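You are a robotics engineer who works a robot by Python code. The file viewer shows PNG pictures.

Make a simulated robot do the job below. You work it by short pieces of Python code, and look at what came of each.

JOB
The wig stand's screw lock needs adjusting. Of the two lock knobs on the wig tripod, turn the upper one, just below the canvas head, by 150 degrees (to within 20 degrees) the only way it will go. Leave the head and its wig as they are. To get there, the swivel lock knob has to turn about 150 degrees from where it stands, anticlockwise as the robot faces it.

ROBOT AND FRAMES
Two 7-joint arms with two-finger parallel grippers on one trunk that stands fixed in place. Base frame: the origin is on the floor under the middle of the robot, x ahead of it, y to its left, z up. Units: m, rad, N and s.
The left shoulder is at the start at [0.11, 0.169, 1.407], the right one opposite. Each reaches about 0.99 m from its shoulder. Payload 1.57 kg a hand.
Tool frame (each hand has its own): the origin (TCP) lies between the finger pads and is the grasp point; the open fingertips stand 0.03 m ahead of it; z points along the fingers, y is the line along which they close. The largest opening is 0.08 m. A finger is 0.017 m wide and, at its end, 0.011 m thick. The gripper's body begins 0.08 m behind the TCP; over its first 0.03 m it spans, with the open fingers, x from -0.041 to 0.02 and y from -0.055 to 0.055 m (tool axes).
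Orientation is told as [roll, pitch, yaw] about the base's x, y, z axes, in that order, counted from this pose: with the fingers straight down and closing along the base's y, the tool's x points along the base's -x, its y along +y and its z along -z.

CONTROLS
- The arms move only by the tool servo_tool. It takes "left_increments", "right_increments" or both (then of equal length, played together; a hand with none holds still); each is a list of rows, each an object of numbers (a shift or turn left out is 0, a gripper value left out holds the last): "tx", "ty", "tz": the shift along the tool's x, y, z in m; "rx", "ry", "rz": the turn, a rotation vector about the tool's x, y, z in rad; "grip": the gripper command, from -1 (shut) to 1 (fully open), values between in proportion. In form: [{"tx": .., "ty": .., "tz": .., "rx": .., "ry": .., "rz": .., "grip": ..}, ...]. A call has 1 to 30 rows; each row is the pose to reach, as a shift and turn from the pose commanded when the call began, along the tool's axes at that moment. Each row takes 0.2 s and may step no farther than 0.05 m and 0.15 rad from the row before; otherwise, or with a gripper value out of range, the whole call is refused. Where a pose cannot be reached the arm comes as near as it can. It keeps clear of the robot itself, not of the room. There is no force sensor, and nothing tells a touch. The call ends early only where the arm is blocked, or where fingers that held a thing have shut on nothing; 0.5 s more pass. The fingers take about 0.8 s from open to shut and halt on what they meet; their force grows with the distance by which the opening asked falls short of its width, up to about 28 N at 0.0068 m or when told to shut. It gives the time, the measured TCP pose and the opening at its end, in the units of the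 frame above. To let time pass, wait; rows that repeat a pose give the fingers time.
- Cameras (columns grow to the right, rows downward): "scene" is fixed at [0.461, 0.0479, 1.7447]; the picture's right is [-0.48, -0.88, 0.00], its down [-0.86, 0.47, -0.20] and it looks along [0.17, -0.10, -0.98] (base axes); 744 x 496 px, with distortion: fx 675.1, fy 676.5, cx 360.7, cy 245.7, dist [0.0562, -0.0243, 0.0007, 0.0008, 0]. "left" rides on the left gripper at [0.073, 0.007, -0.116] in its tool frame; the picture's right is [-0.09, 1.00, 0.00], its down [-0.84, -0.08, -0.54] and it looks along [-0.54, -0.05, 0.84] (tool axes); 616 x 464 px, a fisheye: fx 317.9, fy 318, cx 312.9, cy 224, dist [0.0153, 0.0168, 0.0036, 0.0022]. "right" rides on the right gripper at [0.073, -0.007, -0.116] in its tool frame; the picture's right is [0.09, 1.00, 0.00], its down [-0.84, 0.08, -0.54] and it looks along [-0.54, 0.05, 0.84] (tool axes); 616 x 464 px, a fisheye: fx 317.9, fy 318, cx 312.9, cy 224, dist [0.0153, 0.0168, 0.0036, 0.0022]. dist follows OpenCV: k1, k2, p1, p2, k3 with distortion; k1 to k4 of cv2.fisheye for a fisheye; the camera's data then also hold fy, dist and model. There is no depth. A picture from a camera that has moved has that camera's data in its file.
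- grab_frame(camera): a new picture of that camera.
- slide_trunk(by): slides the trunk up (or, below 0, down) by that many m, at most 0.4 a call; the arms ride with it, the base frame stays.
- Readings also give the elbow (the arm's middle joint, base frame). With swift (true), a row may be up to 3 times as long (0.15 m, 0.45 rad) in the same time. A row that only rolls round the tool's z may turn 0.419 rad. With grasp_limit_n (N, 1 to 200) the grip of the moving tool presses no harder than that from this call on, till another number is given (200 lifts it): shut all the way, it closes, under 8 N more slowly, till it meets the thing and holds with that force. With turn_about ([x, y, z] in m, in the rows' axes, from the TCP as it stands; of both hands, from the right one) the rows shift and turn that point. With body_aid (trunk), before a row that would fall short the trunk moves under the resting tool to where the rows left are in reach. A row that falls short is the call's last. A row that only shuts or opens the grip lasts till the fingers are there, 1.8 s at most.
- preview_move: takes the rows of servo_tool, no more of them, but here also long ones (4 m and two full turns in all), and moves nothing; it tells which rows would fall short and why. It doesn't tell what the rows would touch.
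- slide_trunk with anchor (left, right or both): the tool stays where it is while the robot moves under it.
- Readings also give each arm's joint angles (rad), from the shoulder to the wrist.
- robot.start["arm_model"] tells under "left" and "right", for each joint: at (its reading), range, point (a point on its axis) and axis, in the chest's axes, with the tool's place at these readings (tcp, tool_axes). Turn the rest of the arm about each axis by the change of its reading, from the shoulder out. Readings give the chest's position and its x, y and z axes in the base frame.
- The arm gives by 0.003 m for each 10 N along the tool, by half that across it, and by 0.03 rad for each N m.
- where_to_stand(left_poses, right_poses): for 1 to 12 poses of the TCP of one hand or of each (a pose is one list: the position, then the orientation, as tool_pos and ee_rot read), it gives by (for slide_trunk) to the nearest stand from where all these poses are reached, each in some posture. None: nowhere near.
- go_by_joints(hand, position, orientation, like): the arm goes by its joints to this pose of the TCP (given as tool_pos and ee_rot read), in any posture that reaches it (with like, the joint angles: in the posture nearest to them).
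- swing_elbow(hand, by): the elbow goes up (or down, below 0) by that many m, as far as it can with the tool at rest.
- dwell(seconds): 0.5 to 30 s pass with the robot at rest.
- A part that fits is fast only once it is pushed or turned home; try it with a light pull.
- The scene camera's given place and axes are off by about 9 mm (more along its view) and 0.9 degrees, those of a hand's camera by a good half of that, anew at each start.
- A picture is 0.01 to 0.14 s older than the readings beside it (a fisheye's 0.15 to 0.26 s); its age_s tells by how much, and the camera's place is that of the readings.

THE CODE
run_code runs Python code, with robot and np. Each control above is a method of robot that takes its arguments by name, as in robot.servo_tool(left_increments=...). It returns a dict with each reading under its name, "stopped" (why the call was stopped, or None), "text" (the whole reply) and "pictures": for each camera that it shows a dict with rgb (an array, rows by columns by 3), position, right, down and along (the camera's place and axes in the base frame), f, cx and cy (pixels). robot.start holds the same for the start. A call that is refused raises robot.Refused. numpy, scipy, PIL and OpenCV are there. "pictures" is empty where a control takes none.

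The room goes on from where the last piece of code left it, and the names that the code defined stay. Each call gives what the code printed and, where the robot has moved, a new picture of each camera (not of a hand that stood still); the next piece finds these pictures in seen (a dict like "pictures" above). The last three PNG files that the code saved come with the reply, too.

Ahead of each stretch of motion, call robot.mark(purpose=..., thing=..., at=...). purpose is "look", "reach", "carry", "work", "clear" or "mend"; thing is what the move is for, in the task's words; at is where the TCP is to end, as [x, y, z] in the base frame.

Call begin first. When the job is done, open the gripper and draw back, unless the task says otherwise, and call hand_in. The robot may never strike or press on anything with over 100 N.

Request:
begin()

```text
The code runs in /workdir/runs/start0.
t: 0.0
left_tool_pos: [0.6666, 0.2375, 1.0877]
left_ee_rot: [0.0, 0.001, -0.002]
left_gripper_width: 0.08
left_joint angles: [0.871, 0.552, -0.494, 0.115, 0.08, -0.691, 0.155]
left_elbow: [0.4764, 0.2696, 1.3058]
right_tool_pos: [0.5864, -0.4055, 0.9571]
right_ee_rot: [0.001, 0.001, -0.002]
right_gripper_width: 0.0801
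right_joint angles: [-0.428, 0.656, 0.641, -0.105, -0.396, -0.431, -0.716]
right_elbow: [0.4509, -0.2918, 1.2931]
trunk travel left (down, up): [-0.721, 0.169]
chest position: [0.004, -0.0005, 1.3206]
chest axes: [[1.0, -0.0002, -0.0033], [0.0002, 1.0, 0.0], [0.0033, 0.0, 1.0]]
at 0 s; pictures: scene, right, left
```

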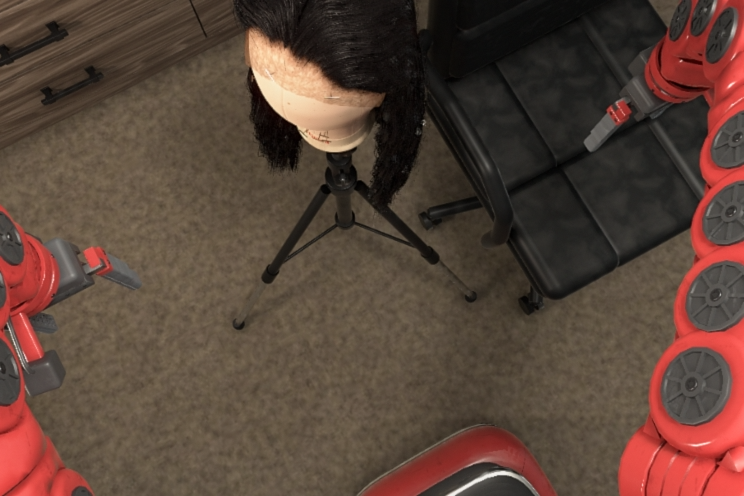

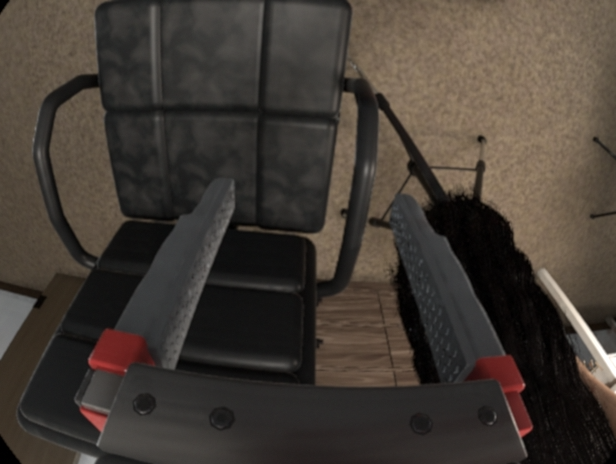

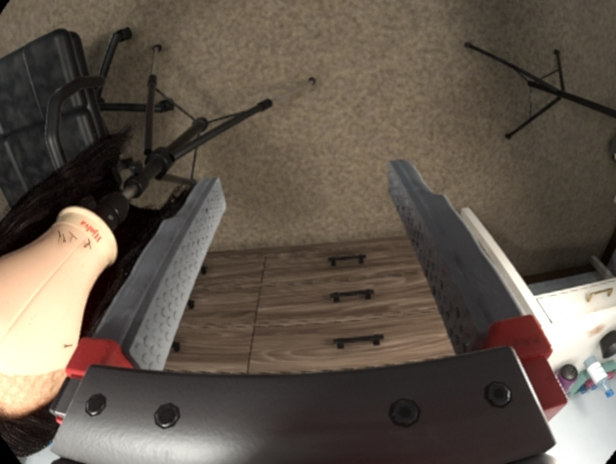

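```python
from PIL import Image
import cv2
print(robot.start.keys())
print(robot.start['arm_model'])
P=robot.start['pictures']
for k,v in P.items():
    print(k,{a:(b if a!='rgb' else b.shape) for a,b in v.items()})
def crop(p,box,name,s=4,g=0.55):
    im=p['rgb'][box[1]:box[3],box[0]:box[2]].astype(float)/255
    im=(im**g*255).astype(np.uint8)
    im=cv2.resize(im,None,fx=s,fy=s,interpolation=cv2.INTER_CUBIC)
    Image.fromarray(im).save(name)
crop(P['scene'],(240,80,440,280),'a.png',5)
crop(P['left'],(30,100,230,280),'b.png',5)
crop(P['right'],(330,80,616,400),'c.png',3)
```

```text
dict_keys(['stopped', 'text', 't', 'left_tool_pos', 'left_ee_rot', 'left_gripper_width', 'left_joint angles', 'left_elbow', 'right_tool_pos', 'right_ee_rot', 'right_gripper_width', 'right_joint angles', 'right_elbow', 'trunk travel left (down, up)', 'chest position', 'chest axes', 'pictures', 'arm_model'])
{'left': {'at': [0.87144, 0.55152, -0.49445, 0.11502, 0.08011, -0.69115, 0.15481], 'range': [[-2.46091, 2.46091], [-0.41888, 0.64577], [-0.62832, 0.62832], [-0.29671, 0.64577], [-2.86234, 2.86234], [-0.68068, 0.68068], [-3.00197, 3.00197]], 'point': [[0.1053, 0.1693, 0.0859], [0.1583, 0.2318, -0.0739], [0.2487, 0.2967, -0.0646], [0.4696, 0.2675, -0.0144], [0.5193, 0.2597, 0.0136], [0.6588, 0.238, -0.0145], [0.6591, 0.2379, -0.0745]], 'axis': [[-0.0033, 0.0, 1.0], [2.2958, -1.9311, 0.0076], [-0.1141, -0.1278, 1.9927], [-0.4608, -3.9635, -0.2805], [-0.8631, 0.1348, -0.4867], [-0.4624, -2.9641, -0.0008], [-0.0057, 0.0006, 1.0]], 'slides': [False, False, False, False, False, False, False], 'tcp': [0.66, 0.2378, -0.2295], 'tool_axes': [[-1.0, 0.0, -0.0057], [0.0, 1.0, -0.0006], [0.0057, -0.0006, -1.0]]}, 'right': {'at': [-0.4283, 0.65677, 0.64106, -0.10437, -0.39671, -0.43145, -0.71646], 'range':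 [[-2.46091, 2.46091], [-0.41888, 0.64577], [-0.62832, 0.62832], [-0.29671, 0.64577], [-2.86234, 2.86234], [-0.68068, 0.68068], [-3.00197, 3.00197]], 'point': [[0.1053, -0.1694, 0.0859], [0.1884, -0.1317, -0.0591], [0.2895, -0.1233, -0.0184], [0.446, -0.29, -0.0257], [0.4879, -0.3263, -0.0412], [0.579, -0.4053, -0.1455], [0.5793, -0.4053, -0.2055]], 'axis': [[0.0033, 0.0, -1.0], [1.2458, -2.7291, 0.0041], [0.714, 0.3232, -1.84], [-2.7351, -2.5032, -1.501], [0.7265, -0.6319, -0.2701], [-1.9709, -2.2617, -0.0103], [0.0045, 0.0007, -1.0]], 'slides': [False, False, False, False, False, False, False], 'tcp': [0.58, -0.4052, -0.3605], 'tool_axes': [[-1.0, 0.0004, -0.0045], [0.0004, 1.0, 0.0007], [0.0045, 0.0007, -1.0]]}}
scene {'position': array([0.461 , 0.0479, 1.7447]), 'right': array([-0.4824, -0.876 ,  0.    ]), 'down': array([-0.8588,  0.4729, -0.1971]), 'along': array([ 0.1726, -0.0951, -0.9804]), 'f': 675.1, 'cx': 360.7, 'cy': 245.7, 'fy': 676.5, 'dist': array([ 0.0562, -0.0243,  0.0007,  0.0008,  0.    ]), 'model': 'radial', 'age_s': 0.032, 'rgb': (496, 744, 3)}
right {'position': array([ 0.5145, -0.4122,  1.0724]), 'right': array([-0.091 ,  0.9958,  0.0017]), 'down': array([0.8378, 0.0756, 0.5407]), 'along': array([ 0.5383,  0.0506, -0.8412]), 'f': 317.9, 'cx': 312.9, 'cy': 224.0, 'fy': 318.0, 'dist': array([0.0153, 0.0168, 0.0036, 0.0022]), 'model': 'fisheye', 'age_s': 0.233, 'rgb': (464, 616, 3)}
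left {'position': array([0.5944, 0.2458, 1.2046]), 'right': array([ 9.100e-02,  9.958e-01, -3.000e-04]), 'down': array([ 0.8373, -0.0763,  0.5414]), 'along': array([ 0.5391, -0.0496, -0.8408]), 'f': 317.9, 'cx': 312.9, 'cy': 224.0, 'fy': 318.0, 'dist': array([0.0153, 0.0168, 0.0036, 0.0022]), 'model': 'fisheye', 'age_s': 0.198, 'rgb': (464, 616, 3)}
at 0 s; pictures: a.png, b.png, c.png
```

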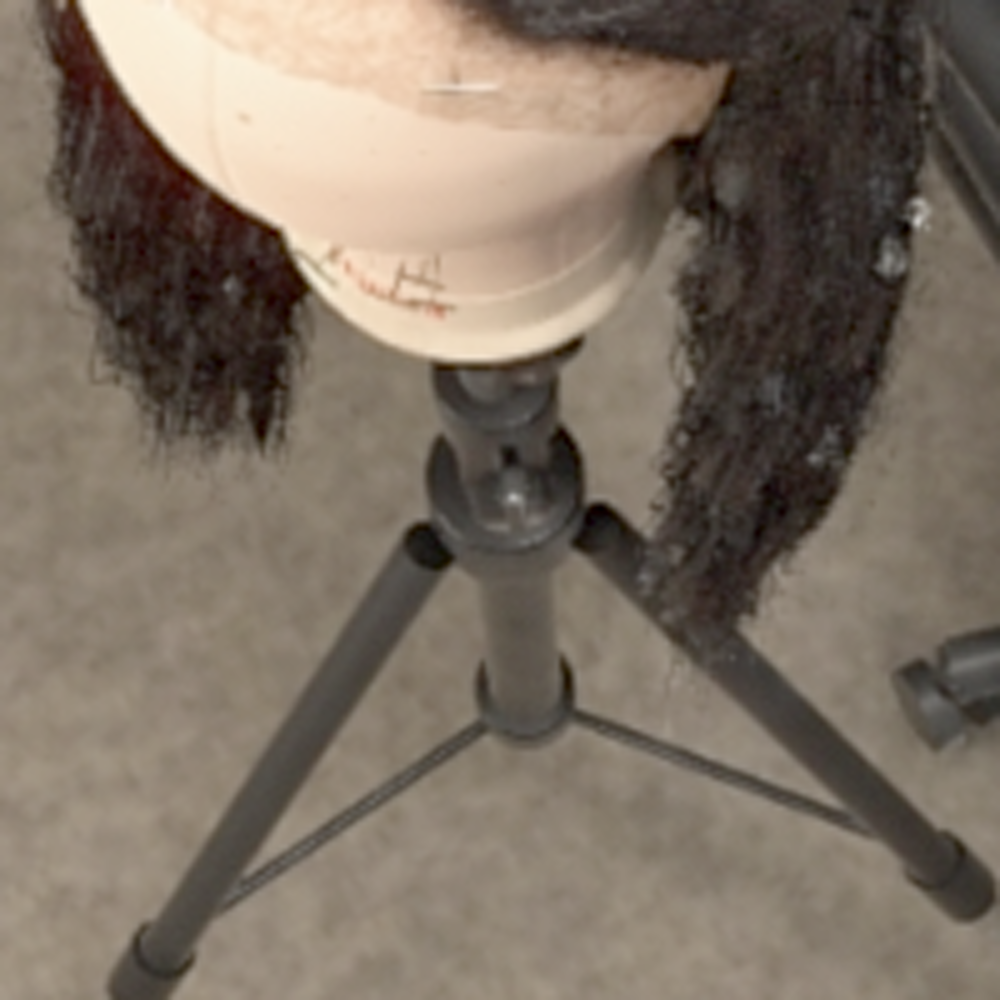

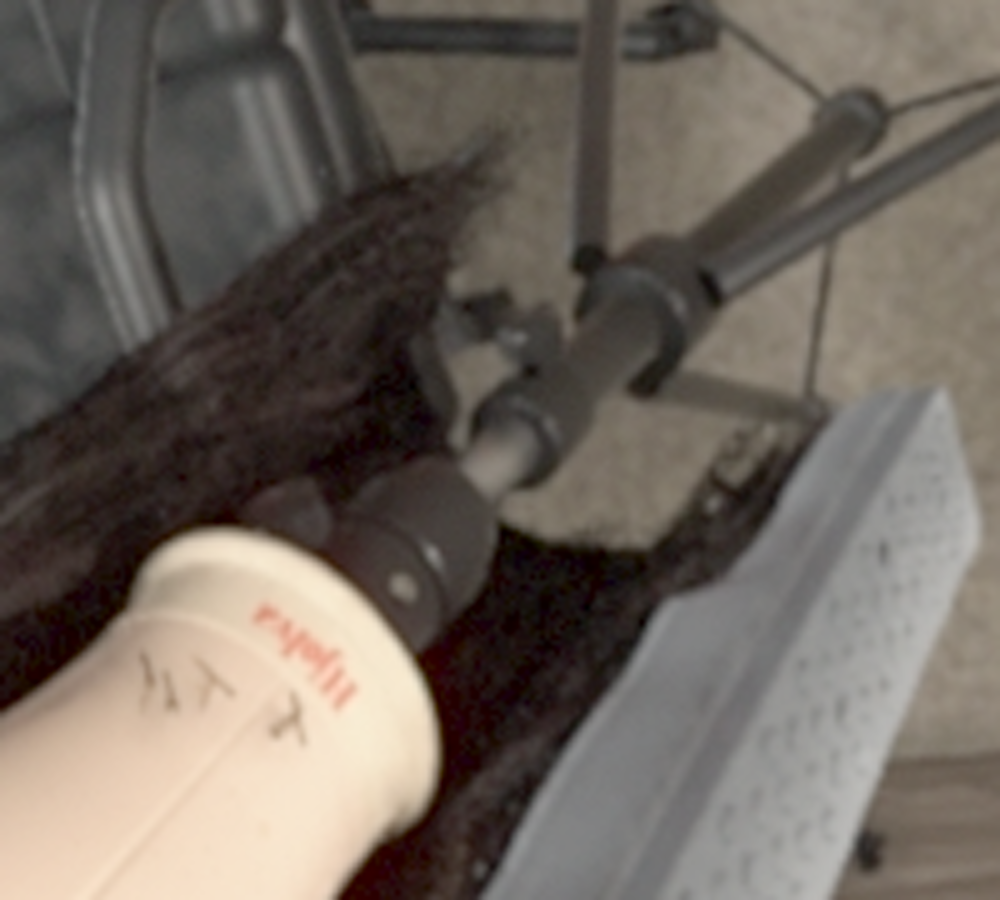

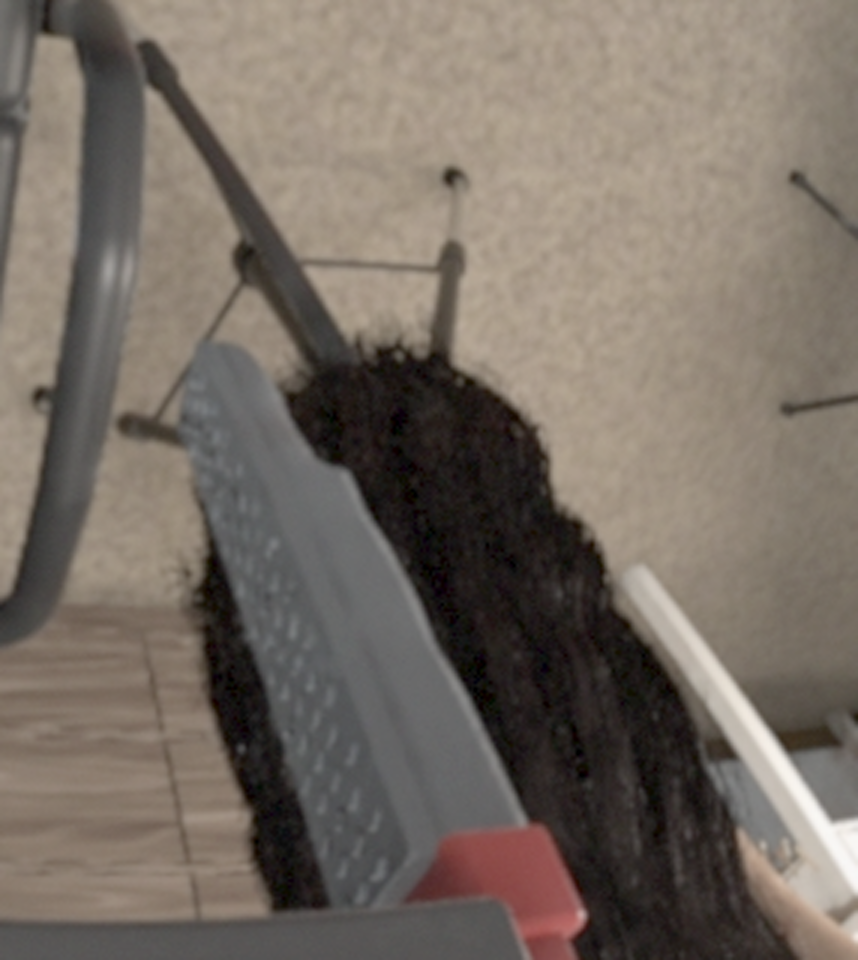

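```python
from scipy.spatial.transform import Rotation as Rot
np.set_printoptions(precision=4,suppress=True)
def ray(p,uv):
    K=np.array([[p['f'],0,p['cx']],[0,p['fy'],p['cy']],[0,0,1]])
    pt=np.array([[uv]],float)
    if p['model']=='fisheye': x=cv2.fisheye.undistortPoints(pt,K,np.array(p['dist']))[0,0]
    else: x=cv2.undistortPoints(pt,K,np.array(p['dist']))[0,0]
    d=p['right']*x[0]+p['down']*x[1]+p['along']
    return np.array(p['position']),d/np.linalg.norm(d)
def proj(p,X):
    X=np.atleast_2d(np.array(X,float))-p['position']
    c=np.stack([X@p['right'],X@p['down'],X@p['along']],1)
    K=np.array([[p['f'],0,p['cx']],[0,p['fy'],p['cy']],[0,0,1]])
    if p['model']=='fisheye': return cv2.fisheye.projectPoints(c[None],np.zeros(3),np.zeros(3),K,np.array(p['dist']))[0][0]
    return cv2.projectPoints(c,np.zeros(3),np.zeros(3),K,np.array(p['dist']))[0][:,0]
def tri(obs):
    A=np.zeros((3,3));b=np.zeros(3);rs=[ray(p,uv) for p,uv in obs]
    for o,d in rs:
        M=np.eye(3)-np.outer(d,d);A+=M;b+=M@o
    X=np.linalg.solve(A,b)
    return X,[round(float(np.linalg.norm(np.cross(X-o,d))),4) for o,d in rs]
S,L,R=P['scene'],P['left'],P['right']
print('foot L',tri([(S,(238,324)),(L,(312,81)),(R,(481,139))]))
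print('foot R',tri([(S,(470,297)),(L,(157,47))]))
print('hub',tri([(S,(345,220)),(L,(201,123)),(R,(412,166))]))
print('text',tri([(S,(318,139)),(L,(91,231))]))
print('upper knob',tri([(S,(350,148)),(L,(87,202))]))
print('lower knob',tri([(S,(342,180)),(L,(135,168))]))
print('lower collar top',tri([(S,(339,157)),(L,(133,188))]))
print('leg collar',tri([(S,(341,176)),(L,(157,162))]))
print('hair tip',tri([(S,(382,208)),(L,(129,130))]))
fr=[robot.grab_frame(camera='left')['pictures']['left'] for i in range(8)]
def avg(fr):
    q=dict(fr[-1]); q['rgb']=np.mean([f['rgb'] for f in fr],0); return q
L2=avg(fr)
fr=[robot.grab_frame(camera='scene')['pictures']['scene'] for i in range(8)]
S2=avg(fr)
crop(S2,(290,120,400,220),'a.png',9,0.45)
crop(L2,(60,145,170,245),'b.png',9,0.45)
```

```text
foot L (array([0.7441, 0.2374, 0.0292]), [0.0151, 0.0095, 0.0126])
foot R (array([ 0.5163, -0.2826,  0.1187]), [0.0072, 0.0072])
hub (array([ 0.7932, -0.1055,  0.2875]), [0.0163, 0.0079, 0.0138])
text (array([ 0.7562, -0.0503,  0.9242]), [0.0027, 0.0027])
upper knob (array([ 0.7417, -0.0893,  0.87  ]), [0.0012, 0.0012])
lower knob (array([ 0.7441, -0.0732,  0.7463]), [0.0032, 0.0032])
lower collar top (array([ 0.7763, -0.0853,  0.7551]), [0.0035, 0.0035])
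leg collar (array([ 0.7765, -0.0876,  0.6441]), [0.0001, 0.0001])
hair tip (array([ 0.6936, -0.1191,  0.6605]), [0.003, 0.003])
at 0 s; pictures: a.png, b.png
```

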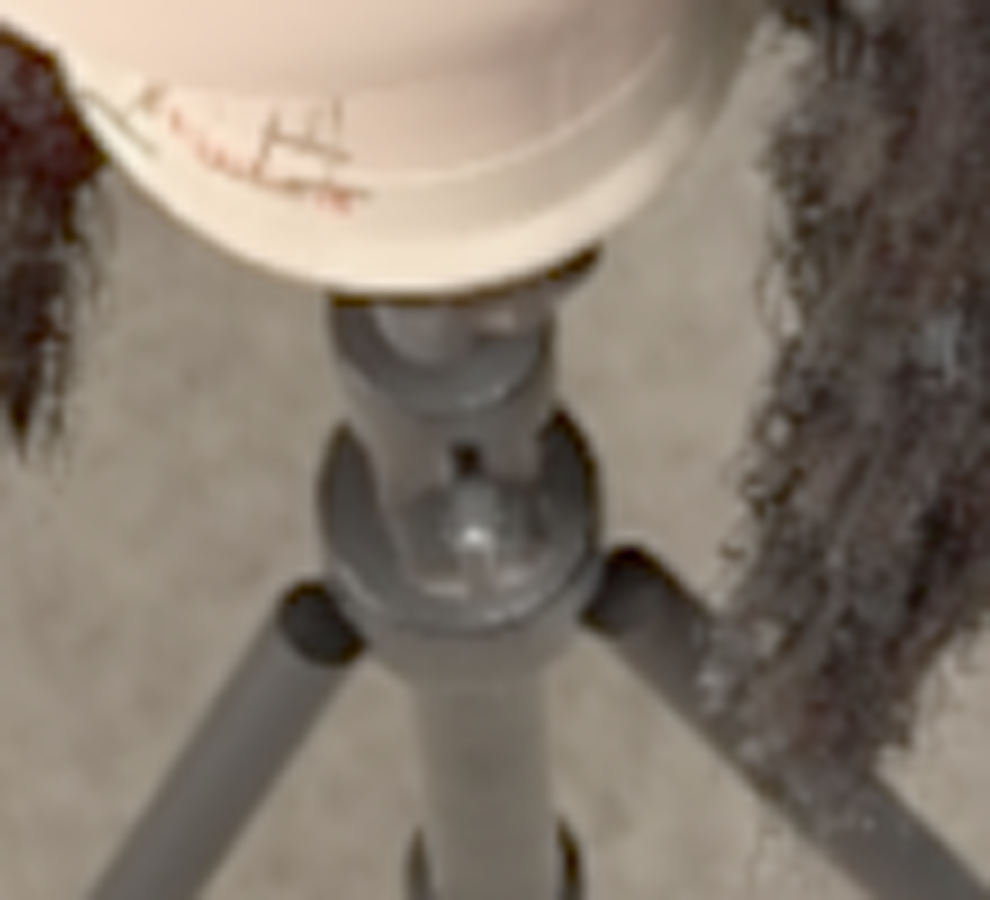

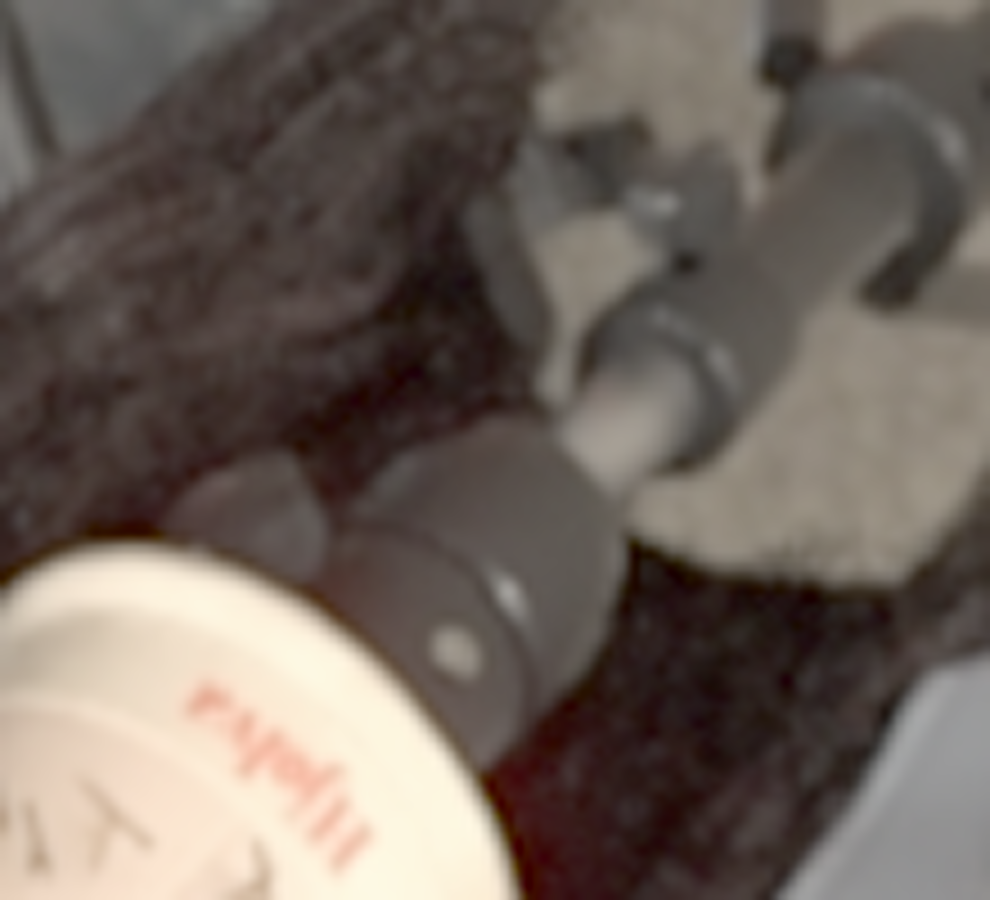

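```python
R0=np.diag([-1.,1,-1])
def rpy2R(r): return Rot.from_euler('xyz',r).as_matrix()@R0
def R2rpy(Rm): return Rot.from_matrix(Rm@R0.T).as_euler('xyz')
def toolR(head_deg,roll_deg,elev_deg=0):
    # z horizontal along heading; roll 0: camera below; roll is about tool z
    h=np.radians(head_deg);e=np.radians(elev_deg)
    z=np.array([np.cos(h)*np.cos(e),np.sin(h)*np.cos(e),np.sin(e)])
    y=np.array([-np.sin(h),np.cos(h),0]);x=np.cross(y,z)
    return np.stack([x,y,z],1)@Rot.from_rotvec([0,0,np.radians(roll_deg)]).as_matrix()
def row(p0,Rc,p,Rm,grip=None):
    t=Rc.T@(np.array(p)-p0);r=Rot.from_matrix(Rc.T@Rm).as_rotvec()
    d=dict(tx=t[0],ty=t[1],tz=t[2],rx=r[0],ry=r[1],rz=r[2])
    if grip is not None:d['grip']=grip
    return {k:float(v) for k,v in d.items()}
st=robot.start
K=np.array([0.74,-0.08,0.87])
for hand in ['left','right']:
  p0=np.array(st[hand+'_tool_pos']);Rc=rpy2R(st[hand+'_ee_rot'])
  for hd in [-22,0]:
    for r0 in [75,150]:
        z=toolR(hd,0)[:,2]
        rows=[row(p0,Rc,K-0.14*z,toolR(hd,r0)),row(p0,Rc,K,toolR(hd,r0)),row(p0,Rc,K,toolR(hd,r0-75)),row(p0,Rc,K,toolR(hd,r0-150))]
        try:
            r=robot.preview_move(**{hand+'_increments':rows});print(hand,hd,r0,r['text'])
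        except robot.Refused as e: print(e)
print(r.keys())
```

```text
left -22 75 left hand would fall short: row 1, 2, 3, 4 (row 1: joint 3, 6 at its end (1 is at the shoulder); short by 0.325 m and 2.042 rad; another posture of the arm reaches the last pose; with body_aid the robot looks for a place from which the rows are in reach)
left -22 150 left hand would fall short: row 1, 2, 3, 4 (row 1: joint 3, 6 at its end (1 is at the shoulder); short by 0.322 m and 2.827 rad; another posture of the arm reaches the last pose; with body_aid the robot looks for a place from which the rows are in reach)
left 0 75 left hand would fall short: row 1, 2, 3, 4 (row 1: joint 3, 6 at its end (1 is at the shoulder); short by 0.364 m and 1.815 rad; another posture of the arm reaches the last pose; with body_aid the robot looks for a place from which the rows are in reach)
left 0 150 left hand would fall short: row 1, 2, 3 (row 1: joint 3, 6 at its end (1 is at the shoulder); short by 0.354 m and 2.513 rad; another posture of the arm reaches the last pose; with body_aid the robot looks for a place from which the rows are in reach)
right -22 75 right hand would fall short: row 1, 2, 3, 4 (row 1: joint 2, 3 at its end (1 is at the shoulder); short by 0.387 m and 2.164 rad; another posture of the arm reaches the last pose; with body_aid the robot looks for a place from which the rows are in reach)
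right -22 150 right hand would fall short: row 1, 2, 3, 4 (row 1: joint 2, 3 at its end (1 is at the shoulder); short by 0.383 m and 3.002 rad; another posture of the arm reaches the last pose; with body_aid the robot looks for a place from which the rows are in reach)
right 0 75 right hand would fall short: row 1, 2, 3, 4 (row 1: joint 2, 3 at its end (1 is at the shoulder); short by 0.335 m and 1.937 rad; another posture of the arm reaches the last pose; with body_aid the robot looks for a place from which the rows are in reach)
right 0 150 right hand would fall short: row 1, 2, 3, 4 (row 1: joint 2, 3 at its end (1 is at the shoulder); short by 0.314 m and 2.583 rad; another posture of the arm reaches the last pose; with body_aid the robot looks for a place from which the rows are in reach)
dict_keys(['stopped', 'text', 'right hand would fall short', 'pictures'])
at 0 s; pictures: scene
```

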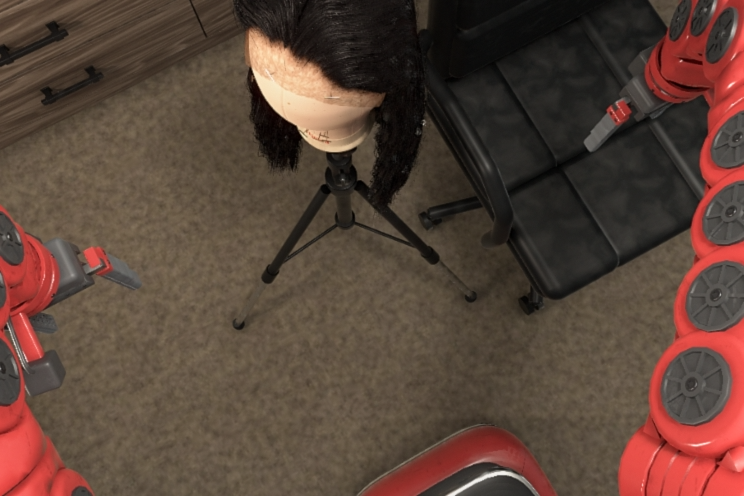

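```python
from scipy.optimize import least_squares
AM=st['arm_model'];C0=np.array(st['chest position']);CA=np.array(st['chest axes']).T
def fk(hand,q,dz=0,pts=False):
    m=AM[hand];Rm=np.eye(3);t=np.zeros(3);out=[]
    for i in range(7):
        p=np.array(m['point'][i]);out.append(Rm@p+t)
        Ri=Rot.from_rotvec(np.array(m['axis'][i])*(q[i]-m['at'][i])).as_matrix()
        t=t+Rm@(p-Ri@p);Rm=Rm@Ri
    c=C0+[0,0,dz]
    p=c+CA@(Rm@np.array(m['tcp'])+t);Rt=CA@Rm@np.array(m['tool_axes']).T
    if pts:return p,Rt,np.array([c+CA@o for o in out])
    return p,Rt
def ik(hand,p,Rm,q0,dz=0,w=1e-3):
    rg=np.array(AM[hand]['range']);mid=rg.mean(1);hw=(rg[:,1]-rg[:,0])/2
    def f(q):
        pp,RR=fk(hand,q,dz)
        return np.r_[pp-p,0.3*Rot.from_matrix(Rm.T@RR).as_rotvec(),w*(((q-mid)/hw)[:6])**3]
    s=least_squares(f,np.clip(q0,rg[:,0]+1e-4,rg[:,1]-1e-4),bounds=(rg[:,0],rg[:,1]),max_nfev=60)
    return s.x,np.linalg.norm(s.fun[:6]),np.abs((s.x-mid)/hw)[:6].max()
print(fk('left',st['left_joint angles'],pts=True))
rng=np.random.default_rng(0)
for hand in ['left','right']:
  rg=np.array(AM[hand]['range'])
  for hd in [-22,0]:
    z=toolR(hd,0)[:,2]
    poses=[list(map(float,np.r_[K-d*z,R2rpy(toolR(hd,r))])) for d,r in [(0.14,75),(0,75),(0,-75)]]
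    print(hand,hd,robot.where_to_stand(**{hand+'_poses':poses})['text'])
    for dz in [0,-0.2,-0.4]:
        sols=[]
        for k in range(6):
            q,e,m=ik(hand,K,toolR(hd,0),st[hand+'_joint angles'] if k==0 else rng.uniform(rg[:,0],rg[:,1]),dz)
            if e<2e-3 and not any(np.abs(q-s).max()<0.25 for s in sols): sols.append(q);print('   ',dz,k,q.round(2),round(m,2),fk(hand,q,dz,True)[2][3].round(2))
```

```text
(array([0.6636, 0.2375, 1.0894]), array([[-1.    , -0.0005,  0.0038],
       [-0.0005,  1.    ,  0.0005],
       [-0.0038,  0.0005, -1.    ]]), array([[0.1096, 0.1688, 1.4062],
       [0.1621, 0.2312, 1.2462],
       [0.2526, 0.2961, 1.2553],
       [0.4736, 0.2669, 1.305 ],
       [0.5234, 0.2591, 1.3329],
       [0.6628, 0.2374, 1.3044],
       [0.663 , 0.2374, 1.2444]]))
left -22 by: -0.2
    -0.2 0 [ 0.28  0.46 -0.41 -0.13  0.24  0.22 -0.32] 0.66 [0.49 0.08 1.04]
    -0.2 1 [ 0.02  0.16 -0.29  0.48  0.12 -0.32 -0.59] 0.65 [0.36 0.02 0.8 ]
    -0.2 5 [ 0.63  0.06 -0.53  0.14  1.63 -0.11 -2.78] 0.85 [0.37 0.08 0.84]
    -0.4 1 [-0.6   0.33  0.4   0.51  0.46 -0.47  0.39] 0.71 [0.45 0.1  0.73]
    -0.4 2 [-0.96  0.31  0.48  0.19 -2.33  0.11  2.88] 0.81 [0.41 0.02 0.73]
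left 0 by: -0.2
    -0.2 0 [-0.17  0.21 -0.43  0.31 -1.61 -0.19  0.79] 0.68 [ 0.33 -0.07  0.86]
    -0.2 3 [-0.75  0.22  0.35  0.21  2.26  0.11 -1.74] 0.79 [0.4  0.06 0.85]
    -0.2 4 [-0.9   0.21  0.24  0.36 -0.71 -0.32  0.91] 0.47 [ 0.35 -0.02  0.82]
    -0.2 5 [-0.22  0.21 -0.39  0.36 -1.3  -0.2   0.49] 0.62 [ 0.33 -0.07  0.85]
    -0.4 0 [-0.25  0.35 -0.41  0.47 -0.98 -0.4  -0.15] 0.65 [ 0.38 -0.1   0.75]
    -0.4 2 [-1.16  0.65  0.56 -0.07  0.42  0.05 -0.75] 1.0 [0.37 0.   0.96]
    -0.4 4 [-1.37  0.52  0.52  0.06 -0.96 -0.14  0.93] 0.83 [ 0.33 -0.1   0.88]
right -22 by: -0.2
    0 0 [-0.64  0.26  0.17  0.04  1.21  0.27 -0.74] 0.42 [ 0.41 -0.09  1.01]
    0 1 [-0.71  0.26  0.06 -0.03 -1.99 -0.39  2.58] 0.7 [ 0.38 -0.02  1.  ]
    -0.2 0 [-0.9   0.59  0.48 -0.28  0.37  0.37 -0.33] 0.97 [ 0.49 -0.05  1.07]
    -0.2 1 [-0.97  0.18  0.48  0.23  2.46  0.28 -1.72] 0.86 [ 0.39 -0.15  0.84]
    -0.2 2 [ 0.31  0.22 -0.42  0.2   1.08  0.21 -1.74] 0.67 [ 0.36 -0.11  0.84]
    -0.2 3 [-0.41  0.23 -0.15  0.34 -1.45 -0.32  0.94] 0.51 [ 0.34 -0.03  0.79]
    -0.2 5 [-0.19  0.23 -0.32  0.29 -1.77 -0.29  1.12] 0.62 [ 0.34 -0.03  0.82]
    -0.4 0 [-0.84  0.35  0.31  0.44 -0.64 -0.52  0.38] 0.76 [ 0.45 -0.04  0.68]
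    -0.4 1 [-0.23  0.37 -0.1   0.33  2.18  0.35 -2.65] 0.76 [ 0.46 -0.08  0.69]
    -0.4 2 [-0.19  0.37 -0.39  0.39 -1.4  -0.4   0.28] 0.61 [0.4  0.01 0.71]
    -0.4 4 [ 0.06  0.37 -0.33  0.29  1.89  0.32 -2.54] 0.66 [ 0.44 -0.08  0.7 ]
right 0 by: -0.1
    0 0 [-1.02  0.25  0.4  -0.03  0.61  0.21  0.08] 0.63 [ 0.4  -0.07  1.04]
    0 1 [-0.75  0.33  0.28 -0.1   0.35  0.29  0.07] 0.58 [ 0.45 -0.07  1.07]
    0 3 [-0.86  0.16  0.22  0.04 -2.27 -0.28  2.93] 0.79 [ 0.34 -0.1   0.97]
    0 4 [ 0.16  0.22 -0.21  0.12  0.24  0.14 -0.54] 0.33 [ 0.37 -0.15  0.99]
    -0.2 0 [-0.88  0.61  0.57 -0.3  -0.28  0.35 -0.09] 1.0 [ 0.48 -0.1   1.08]
    -0.2 1 [ 0.42  0.16 -0.59  0.22 -2.02 -0.09  1.02] 0.95 [ 0.31 -0.07  0.88]
    -0.2 2 [ 0.41  0.16 -0.4   0.24  1.8   0.01 -2.49] 0.63 [ 0.32 -0.12  0.81]
    -0.2 3 [-2.35 -0.21  0.55 -0.15  1.72 -0.02  0.61] 0.95 [ 0.32 -0.05  0.92]
    -0.2 4 [-0.67  0.16  0.39  0.29  2.66  0.14 -2.  ] 0.93 [ 0.37 -0.21  0.81]
    -0.4 0 [-0.59  0.33  0.35  0.52  0.02 -0.53  0.36] 0.78 [ 0.46 -0.15  0.68]
    -0.4 2 [-0.14  0.35 -0.1   0.36  2.74  0.31 -3.  ] 0.96 [ 0.46 -0.11  0.67]
at 0 s; pictures: scene
```

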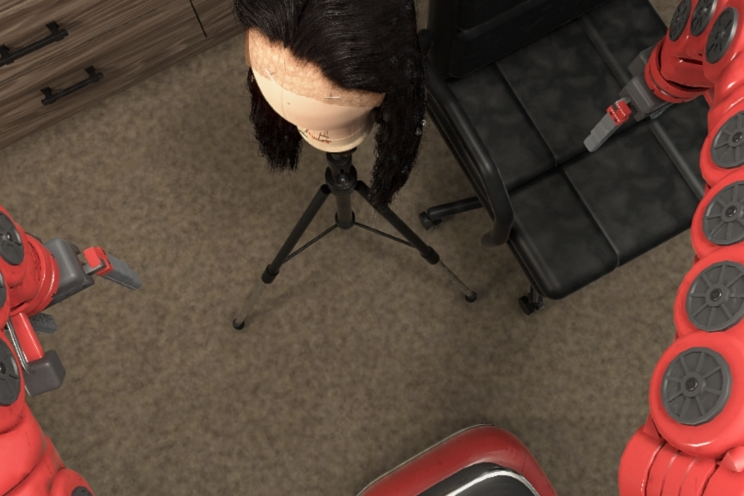

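```python
def build(hand):
    m=AM[hand];pt=np.array(m['point']);ax=np.array(m['axis']);n=np.round(np.linalg.norm(ax,axis=1)).astype(int);u=ax/np.linalg.norm(ax,axis=1)[:,None]
    J=[(0,pt[0],u[0])];d=np.array([0.0033,0,-1.]);l=0.0577
    for i in range(1,7):
        if n[i]==1: J.append((i,pt[i],u[i]));continue
        best=None
        for sg in [1,-1]:
            ds=[Rot.from_rotvec(sg*u[i]*m['at'][i]*k).apply(d) for k in range(n[i]+1)]
            ps=[pt[i]]
            for k in range(n[i]-1,0,-1): ps.insert(0,ps[0]-l*ds[k])
            v=ps[0]-J[-1][1];e=np.linalg.norm(np.cross(v,d))
            if best is None or e<best[0]:best=(e,ps,ds,v@d,sg)
        print(hand,i,round(best[0],4),round(best[3],4),best[4])
        for p in best[1]:J.append((i,p,u[i]))
        d=best[2][-1]
    return J
CH={h:build(h) for h in AM}
def rod(u,a):
    Kx=np.array([[0,-u[2],u[1]],[u[2],0,-u[0]],[-u[1],u[0],0]]);return np.eye(3)+np.sin(a)*Kx+(1-np.cos(a))*Kx@Kx
def fk(hand,q,dz=0,pts=False):
    m=AM[hand];Rm=np.eye(3);t=np.zeros(3);out=[]
    for i,p,u in CH[hand]:
        out.append(Rm@p+t);Ri=rod(u,q[i]-m['at'][i]);t=t+Rm@(p-Ri@p);Rm=Rm@Ri
    c=C0+[0,0,dz]
    p=c+CA@(Rm@np.array(m['tcp'])+t);Rt=CA@Rm@np.array(m['tool_axes']).T
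    if pts:return p,Rt,np.array([c+CA@o for o in out])
    return p,Rt
for hand in ['left','right']:
  rg=np.array(AM[hand]['range'])
  for hd in [-22,0]:
    z=toolR(hd,0)[:,2]
    for dz in [0,-0.1,-0.2]:
        sols=[]
        for k in range(4):
            q,e,m=ik(hand,K-0.12*z,toolR(hd,0),st[hand+'_joint angles'] if k==0 else rng.uniform(rg[:,0],rg[:,1])*0.6,dz)
            q2,e2,m2=ik(hand,K,toolR(hd,0),q,dz)
            if max(e,e2)<2e-3 and not any(np.abs(q-s).max()<0.25 for s in sols): sols.append(q);print(hand,hd,dz,k,q.round(2),round(m,2),q2.round(2),round(m2,2),'minx',fk(hand,q,dz,True)[2][3:,0].min().round(2))
```

```text
left 1 0.0002 0.0848 1
left 2 0.0001 0.0575 1
left 3 0.0001 0.0572 1
left 5 0.0002 0.0544 1
right 1 0.0002 0.0849 1
right 2 0.0001 0.0575 1
right 3 0.0001 0.0572 1
right 5 0.0001 0.0543 1
left -22 0 0 [-0.16  0.01 -0.11  0.32 -0.84  0.09  0.6 ] 0.32 [-0.1   0.19 -0.14  0.11 -0.28  0.17  0.02] 0.25 minx 0.11
left -22 0 1 [-0.25  0.01 -0.06  0.33 -0.56  0.08  0.42] 0.32 [-0.14  0.19 -0.11  0.12 -0.24  0.17  0.02] 0.25 minx 0.11
left -22 -0.1 0 [-0.16 -0.02 -0.2   0.45  0.69 -0.12 -1.08] 0.59 [-0.15  0.13 -0.15  0.29  1.11 -0.04 -1.39] 0.39 minx 0.09
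left -22 -0.1 1 [-0.71 -0.03  0.33  0.44  2.38  0.15 -1.74] 0.83 [-0.79  0.12  0.28  0.27  1.87  0.06 -1.34] 0.65 minx 0.1
left -22 -0.1 2 [-0.3  -0.01 -0.06  0.46  0.34 -0.08 -0.46] 0.6 [-0.27  0.14 -0.07  0.3   0.86 -0.02 -0.99] 0.3 minx 0.1
left -22 -0.2 0 [-0.27  0.   -0.23  0.55  0.15 -0.23 -0.58] 0.79 [-0.17  0.14 -0.2   0.39  0.1  -0.15 -0.45] 0.46 minx 0.1
left -22 -0.2 1 [-0.46  0.    0.23  0.55 -0.1  -0.22  0.54] 0.79 [-0.56  0.14  0.19  0.39 -0.04 -0.15  0.39] 0.46 minx 0.11
left 0 0 0 [ 0.26  0.   -0.44  0.16 -0.25  0.24 -0.71] 0.7 [-0.42  0.26 -0.1   0.02  0.72  0.31 -0.65] 0.45 minx 0.11
left 0 0 1 [-0.46  0.08 -0.19  0.25  0.81  0.24 -1.07] 0.36 [-0.6   0.26 -0.01  0.03  0.85  0.29 -0.64] 0.43 minx 0.12
left 0 0 3 [ 1.31  0.02 -0.44 -0.21 -0.7   0.42 -1.05] 0.81 [ 2.28 -0.28 -0.12  0.02 -2.22  0.3  -0.49] 0.93 minx 0.11
left 0 -0.1 0 [-0.69  0.05 -0.1   0.39 -1.6  -0.24  1.33] 0.56 [-0.74  0.17  0.09  0.25 -1.46 -0.22  1.62] 0.51 minx 0.12
left 0 -0.1 1 [-0.5   0.04 -0.25  0.38  1.21  0.18 -1.74] 0.43 [-0.35  0.17 -0.17  0.24  1.17  0.18 -1.46] 0.41 minx 0.11
left 0 -0.2 0 [-0.58  0.06 -0.33  0.47 -1.49 -0.18  0.69] 0.62 [-0.5   0.17 -0.1   0.35 -1.21 -0.21  0.93] 0.42 minx 0.11
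left 0 -0.2 1 [-0.57  0.06 -0.34  0.47  1.64  0.18 -2.45] 0.62 [-0.26  0.17 -0.3   0.33  1.6   0.16 -2.2 ] 0.56 minx 0.11
right -22 0 0 [-1.7   0.31  0.43 -0.19  1.5   0.35 -0.29] 0.77 [-0.88  0.23  0.2   0.05  1.42  0.32 -0.79] 0.5 minx 0.1
right -22 0 1 [ 0.22  0.03 -0.42  0.16  0.22  0.33 -0.97] 0.66 [-0.13  0.22 -0.17  0.07  0.84  0.34 -0.89] 0.5 minx 0.12
right -22 0 2 [-0.12  0.07 -0.3   0.21  0.64  0.33 -1.09] 0.49 [-0.21  0.21 -0.13  0.09  0.92  0.34 -0.9 ] 0.49 minx 0.12
right -22 0 3 [-0.51  0.09 -0.12  0.24 -2.   -0.36  1.92] 0.7 [-0.68  0.21  0.1   0.09 -1.81 -0.32  2.25] 0.63 minx 0.12
right -22 -0.1 1 [-0.57  0.06 -0.14  0.38 -1.76 -0.33  1.41] 0.61 [-0.55  0.15  0.05  0.28 -1.47 -0.3   1.55] 0.51 minx 0.12
right -22 -0.1 2 [-0.78  0.06  0.02  0.39  1.68  0.39 -1.74] 0.59 [-0.32  0.15 -0.11  0.28  1.38  0.27 -1.58] 0.48 minx 0.12
right -22 -0.1 3 [-0.28  0.04 -0.35  0.35  0.88  0.26 -1.57] 0.56 [-0.14  0.15 -0.22  0.26  1.13  0.25 -1.52] 0.39 minx 0.12
right -22 -0.2 1 [-0.78  0.07  0.04  0.48  1.86  0.42 -2.15] 0.65 [-0.35  0.16 -0.12  0.37  1.72  0.28 -2.12] 0.6 minx 0.12
right -22 -0.2 2 [-0.62  0.08 -0.17  0.47 -1.58 -0.33  0.95] 0.62 [-0.46  0.16 -0.02  0.38 -1.27 -0.31  1.04] 0.45 minx 0.12
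right 0 0 1 [-0.33 -0.02 -0.02  0.36  1.04  0.13 -1.04] 0.4 [-0.31  0.13  0.03  0.21  0.73  0.15 -0.62] 0.25 minx 0.09
right 0 0 2 [-0.17 -0.02 -0.11  0.36  0.55  0.1  -0.74] 0.39 [-0.16  0.13 -0.04  0.21  0.49  0.14 -0.54] 0.2 minx 0.09
right 0 0 3 [ 0.06 -0.04 -0.22  0.35 -0.39  0.09 -0.06] 0.37 [ 0.19  0.12 -0.22  0.19 -0.08  0.14 -0.34] 0.35 minx 0.09
right 0 -0.1 1 [-0.15 -0.05 -0.23  0.48 -0.4  -0.05 -0.07] 0.65 [ 0.07  0.08 -0.23  0.34 -0.88 -0.02  0.43] 0.37 minx 0.07
right 0 -0.2 1 [-0.3  -0.03 -0.28  0.58 -0.4  -0.19 -0.22] 0.86 [-0.06  0.09 -0.22  0.44 -0.41 -0.15 -0.06] 0.57 minx 0.08
right 0 -0.2 2 [-0.37 -0.03  0.03  0.58  2.59  0.26 -2.66] 0.9 [-0.26  0.1   0.02  0.45  2.68  0.2  -2.71] 0.94 minx 0.09
at 0 s; pictures: none, as the robot has not moved
```

```python
hand='left';hd=-18
K=np.array([0.738,-0.074,0.87]);z=toolR(hd,0)[:,2]
for d in [0.14,0.10,0.07,0]:
    print(d,[robot.where_to_stand(left_poses=[list(map(float,np.r_[K-d*z,R2rpy(toolR(hd,r))]))])['text'] for r in [150,90,0,-60]])
qs=np.array(st['left_joint angles'])
p0=np.array(st['left_tool_pos']);Rc=rpy2R(st['left_ee_rot'])
for seed in [[0.2,0.05,-0.3,0.25,0,0.1,-1.5],[-0.16,0.01,-0.11,0.32,-0.84,0.09,-1.0]]:
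    qg,e,m=ik(hand,K-0.10*z,toolR(hd,90),seed,0,w=1e-5);print(qg,e,m)
    rows=[]
    for s in np.linspace(0,1,13)[1:]:
        p,Rm,pts=fk(hand,qs+(qg-qs)*s,0,True);print(round(s,2),p.round(3),Rm[:,2].round(2),Rm[:,0].round(2),pts[9].round(2))
        rows.append(row(p0,Rc,p,Rm))
    print(robot.preview_move(left_increments=rows)['text'])
    print(pts.round(2))
```

```text
solution.py:74: UserWarning: Gimbal lock detected. Setting third angle to zero since it is not possible to uniquely determine all angles.
0.14 ['by: -0.1', 'by: -0.1', 'by: -0.1', 'by: -0.1']
0.1 ['by: -0.1', 'by: -0.1', 'by: -0.1', 'by: -0.1']
0.07 ['by: -0.1', 'by: -0.1', 'by: -0.1', 'by: -0.1']
0 ['by: -0.2', 'by: -0.2', 'by: -0.2', 'by: -0.2']
[-0.1703  0.0307 -0.1404  0.3011 -0.4474  0.0876 -1.4183] 5.413393614537355e-11 0.26859975104584066
0.08 [0.715 0.199 1.07 ] [ 0.17 -0.1  -0.98] [-0.98  0.12 -0.19] [0.48 0.25 1.27]
0.17 [0.757 0.163 1.05 ] [ 0.33 -0.17 -0.93] [-0.91  0.21 -0.36] [0.49 0.23 1.24]
0.25 [0.791 0.132 1.03 ] [ 0.46 -0.22 -0.86] [-0.81  0.28 -0.51] [0.49 0.21 1.2 ]
0.33 [0.815 0.106 1.007] [ 0.57 -0.25 -0.78] [-0.7   0.34 -0.62] [0.48 0.19 1.17]
0.42 [0.829 0.084 0.982] [ 0.67 -0.24 -0.7 ] [-0.58  0.42 -0.7 ] [0.47 0.16 1.13]
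0.5 [0.832 0.065 0.956] [ 0.76 -0.22 -0.61] [-0.45  0.5  -0.74] [0.45 0.14 1.09]
0.58 [0.824 0.049 0.93 ] [ 0.83 -0.2  -0.53] [-0.32  0.61 -0.73] [0.43 0.12 1.05]
0.67 [0.806 0.034 0.908] [ 0.88 -0.17 -0.43] [-0.19  0.72 -0.67] [0.39 0.1  1.02]
0.75 [0.779 0.018 0.889] [ 0.93 -0.16 -0.33] [-0.06  0.83 -0.56] [0.36 0.09 0.98]
0.83 [0.742 0.    0.877] [ 0.96 -0.18 -0.23] [ 0.07  0.91 -0.41] [0.32 0.08 0.96]
0.92 [ 0.697 -0.02   0.871] [ 0.97 -0.23 -0.11] [ 0.2   0.96 -0.21] [0.27 0.08 0.93]
1.0 [ 0.643 -0.043  0.87 ] [ 0.95 -0.31 -0.  ] [0.31 0.95 0.  ] [0.22 0.09 0.91]
every row is in reach
[[0.11 0.17 1.41]
 [0.11 0.17 1.32]
 [0.11 0.17 1.26]
 [0.11 0.17 1.21]
 [0.12 0.17 1.15]
 [0.12 0.16 1.09]
 [0.13 0.14 1.04]
 [0.14 0.12 0.99]
 [0.18 0.1  0.94]
 [0.22 0.09 0.91]
 [0.28 0.07 0.9 ]
 [0.33 0.06 0.88]
 [0.38 0.04 0.88]
 [0.44 0.02 0.87]
 [0.5  0.   0.87]]
[-0.0956  0.0265 -0.178   0.2978 -0.669   0.0959 -1.283 ] 7.543482486117017e-12 0.283362665205801
0.08 [0.715 0.205 1.069] [ 0.18 -0.08 -0.98] [-0.98  0.11 -0.19] [0.48 0.25 1.27]
0.17 [0.758 0.175 1.049] [ 0.33 -0.14 -0.93] [-0.92  0.18 -0.36] [0.49 0.23 1.24]
0.25 [0.793 0.149 1.028] [ 0.47 -0.18 -0.87] [-0.83  0.25 -0.5 ] [0.49 0.21 1.2 ]
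0.33 [0.818 0.127 1.005] [ 0.59 -0.18 -0.79] [-0.72  0.32 -0.61] [0.48 0.19 1.17]
0.42 [0.832 0.108 0.981] [ 0.69 -0.17 -0.7 ] [-0.61  0.4  -0.69] [0.47 0.17 1.13]
0.5 [0.835 0.092 0.956] [ 0.77 -0.15 -0.62] [-0.48  0.49 -0.72] [0.45 0.14 1.09]
0.58 [0.828 0.076 0.932] [ 0.84 -0.12 -0.53] [-0.36  0.6  -0.71] [0.42 0.12 1.05]
0.67 [0.81  0.059 0.911] [ 0.9  -0.1  -0.43] [-0.23  0.72 -0.65] [0.39 0.1  1.02]
0.75 [0.783 0.039 0.894] [ 0.94 -0.1  -0.32] [-0.1   0.83 -0.55] [0.36 0.09 0.99]
0.83 [0.746 0.016 0.882] [ 0.97 -0.14 -0.21] [ 0.04  0.92 -0.4 ] [0.32 0.08 0.96]
0.92 [ 0.7   -0.012  0.874] [ 0.97 -0.2  -0.1 ] [ 0.18  0.96 -0.21] [0.27 0.08 0.94]
1.0 [ 0.643 -0.043  0.87 ] [ 0.95 -0.31 -0.  ] [0.31 0.95 0.  ] [0.22 0.08 0.92]
every row is in reach
[[0.11 0.17 1.41]
 [0.11 0.17 1.32]
 [0.11 0.17 1.26]
 [0.11 0.17 1.21]
 [0.12 0.17 1.15]
 [0.12 0.16 1.09]
 [0.12 0.14 1.04]
 [0.14 0.12 0.99]
 [0.18 0.1  0.95]
 [0.22 0.08 0.92]
 [0.28 0.07 0.9 ]
 [0.33 0.05 0.89]
 [0.38 0.04 0.88]
 [0.44 0.02 0.87]
 [0.5  0.   0.87]]
at 0 s; pictures: scene
```

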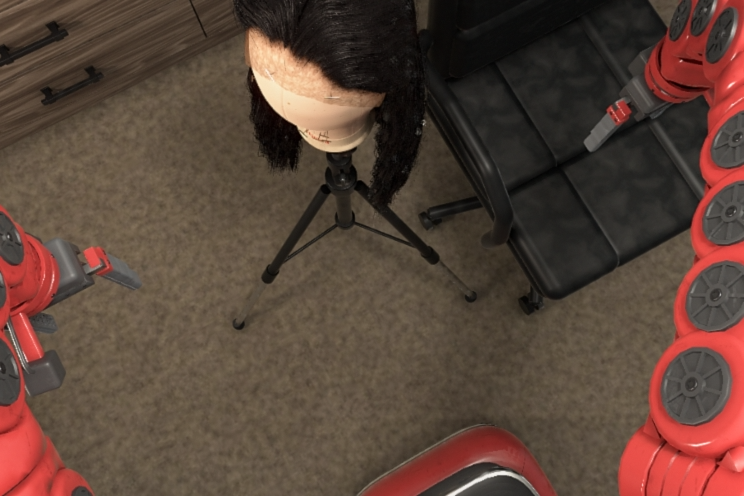

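```python
import warnings;warnings.filterwarnings('ignore')
pg=K-0.10*z;Rg=toolR(hd,90)
rv=Rot.from_matrix(Rc.T@Rg).as_rotvec();print(np.linalg.norm(rv))
# swing/twist split
ax=np.cross(Rc[:,2],Rg[:,2]);sw=ax/np.linalg.norm(ax)*np.arccos(Rc[:,2]@Rg[:,2])
tw=Rot.from_matrix((Rot.from_rotvec(sw).as_matrix()@Rc).T@Rg).as_rotvec();print(sw,tw)
def path(pw,bulge,N=20):
    out=[]
    for s in np.linspace(0,1,N+1)[1:]:
        sp=1-(1-s)**1.3
        p=p0+(pg-p0)*sp+np.array(bulge)*4*sp*(1-sp)
        Rm=Rot.from_rotvec(sw*s**pw).as_matrix()@Rc@Rot.from_rotvec(tw*s).as_matrix()
        out.append((p,Rm))
    return out
for pw in [1,1.4]:
  for b in [(0,0,0),(0.03,0.02,0)]:
    W=path(pw,b)
    rows=[row(p0,Rc,p,Rm) for p,Rm in W+[(K,Rg),(K,toolR(hd,15)),(K,toolR(hd,-65))]]
    print(pw,b,robot.preview_move(left_increments=rows)['text'])
    q=qs
    for i,(p,Rm) in enumerate(W):
        q,e,m=ik('left',p,Rm,q,0,w=1e-6)
        if i%4==3:print('    ',q.round(2),round(e,4))
```

```text
2.2836997840948117
[-0.4857 -1.4948  0.0005] [0.     0.     1.8833]
1 (0, 0, 0) left hand would fall short: row 2, 3, 4, 5, 6, 7, 8, 9, 10, 11, 12, 13, 14, 15, 16, 17, 18, 19, 20, 21, 22, 23 (row 2: joint 3, 6 at its end (1 is at the shoulder); short by 0.01 m and 0.052 rad; another posture of the arm reaches the last pose; with body_aid the robot looks for a place from which the rows are in reach)
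     [ 0.6   0.27 -0.63  0.35 -0.89 -0.68 -0.65] 0.0114
     [ 0.26  0.14 -0.63  0.48 -0.93 -0.56 -1.25] 0.0
     [ 0.11  0.03 -0.56  0.5  -0.51 -0.4  -1.69] 0.0
     [-0.05 -0.   -0.27  0.44  0.1  -0.2  -1.88] 0.0
     [-0.38  0.04 -0.03  0.31  0.28  0.08 -1.91] 0.0
1 (0.03, 0.02, 0) every row is in reach
     [ 0.76  0.31 -0.63  0.29 -0.7  -0.67 -0.53] 0.0
     [ 0.44  0.16 -0.63  0.42 -0.85 -0.55 -1.19] 0.0
     [ 0.3   0.04 -0.63  0.45 -0.56 -0.38 -1.77] 0.0
     [ 0.03  0.01 -0.3   0.43  0.14 -0.2  -1.99] 0.0
     [-0.4   0.04 -0.02  0.31  0.38  0.08 -1.98] 0.0
1.4 (0, 0, 0) left hand would fall short: row 3, 4, 5, 6, 7, 8, 9, 10, 11, 12, 13, 14, 15, 16, 17, 18, 19, 20, 21, 22, 23 (row 3: joint 3, 6 at its end (1 is at the shoulder); short by 0.004 m and 0.017 rad; another posture of the arm reaches the last pose; with body_aid the robot looks for a place from which the rows are in reach)
     [ 0.86  0.39 -0.63  0.2  -0.42 -0.68 -0.27] 0.0107
     [ 0.37  0.19 -0.63  0.41 -1.   -0.61 -1.08] 0.0
     [ 0.16  0.07 -0.63  0.48 -0.8  -0.44 -1.61] 0.0
     [-0.    0.   -0.37  0.45 -0.1  -0.25 -1.9 ] 0.0
     [-0.4   0.04 -0.02  0.31  0.37  0.08 -1.97] 0.0
1.4 (0.03, 0.02, 0) every row is in reach
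     [ 0.8   0.4  -0.57  0.21 -0.38 -0.68 -0.3 ] 0.0
     [ 0.49  0.22 -0.58  0.36 -0.81 -0.61 -0.99] 0.0
     [ 0.26  0.09 -0.59  0.44 -0.71 -0.45 -1.56] 0.0
     [ 0.07  0.01 -0.38  0.44 -0.08 -0.25 -1.96] 0.0
     [-0.42  0.04 -0.01  0.31  0.44  0.09 -2.01] 0.0
at 0 s; pictures: scene
```

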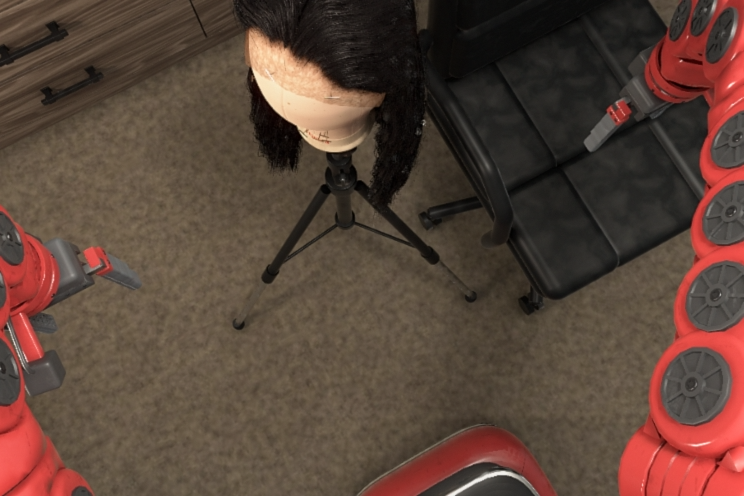

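```python
W=path(1.15,(0.03,0.02,0),N=18)
rows=[row(p0,Rc,p,Rm,grip=0.5 if i>8 else 1) for i,(p,Rm) in enumerate(W)]
pv=robot.preview_move(left_increments=rows)['text'];print(pv)
if pv.startswith('every'):
    robot.mark(purpose='reach',thing='upper lock knob (swivel lock knob)',at=[float(v) for v in pg])
    r=robot.servo_tool(left_increments=rows);print(r['text'])
    V1=avg([robot.grab_frame(camera='left')['pictures']['left'] for i in range(6)])
    print(proj(V1,K))
    crop(V1,(200,50,420,250),'a.png',5,0.5)
```

```text
every row is in reach
t: 5.0
left_tool_pos: [0.6442, -0.0409, 0.8699]
left_ee_rot: [1.572, -0.001, -1.884]
left_gripper_width: 0.0601
left_joint angles: [-0.412, 0.033, -0.012, 0.311, 0.412, 0.084, -1.993]
left_elbow: [0.2311, 0.1113, 0.9101]
right_tool_pos: [0.5861, -0.4059, 0.9566]
right_ee_rot: [0.003, 0.003, -0.002]
right_gripper_width: 0.0801
right_joint angles: [-0.419, 0.658, 0.637, -0.108, -0.403, -0.429, -0.71]
right_elbow: [0.4512, -0.2925, 1.2964]
left joints allow a turn about the tool's z of: [1.92, -5.411]
trunk travel left (down, up): [-0.721, 0.169]
chest position: [0.0035, -0.0021, 1.3218]
chest axes: [[1.0, -0.0001, -0.0026], [0.0001, 1.0, 0.0007], [0.0026, -0.0007, 1.0]]
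[[312.0684 147.3414]]
at 5 s; pictures: scene, left, a.png
```

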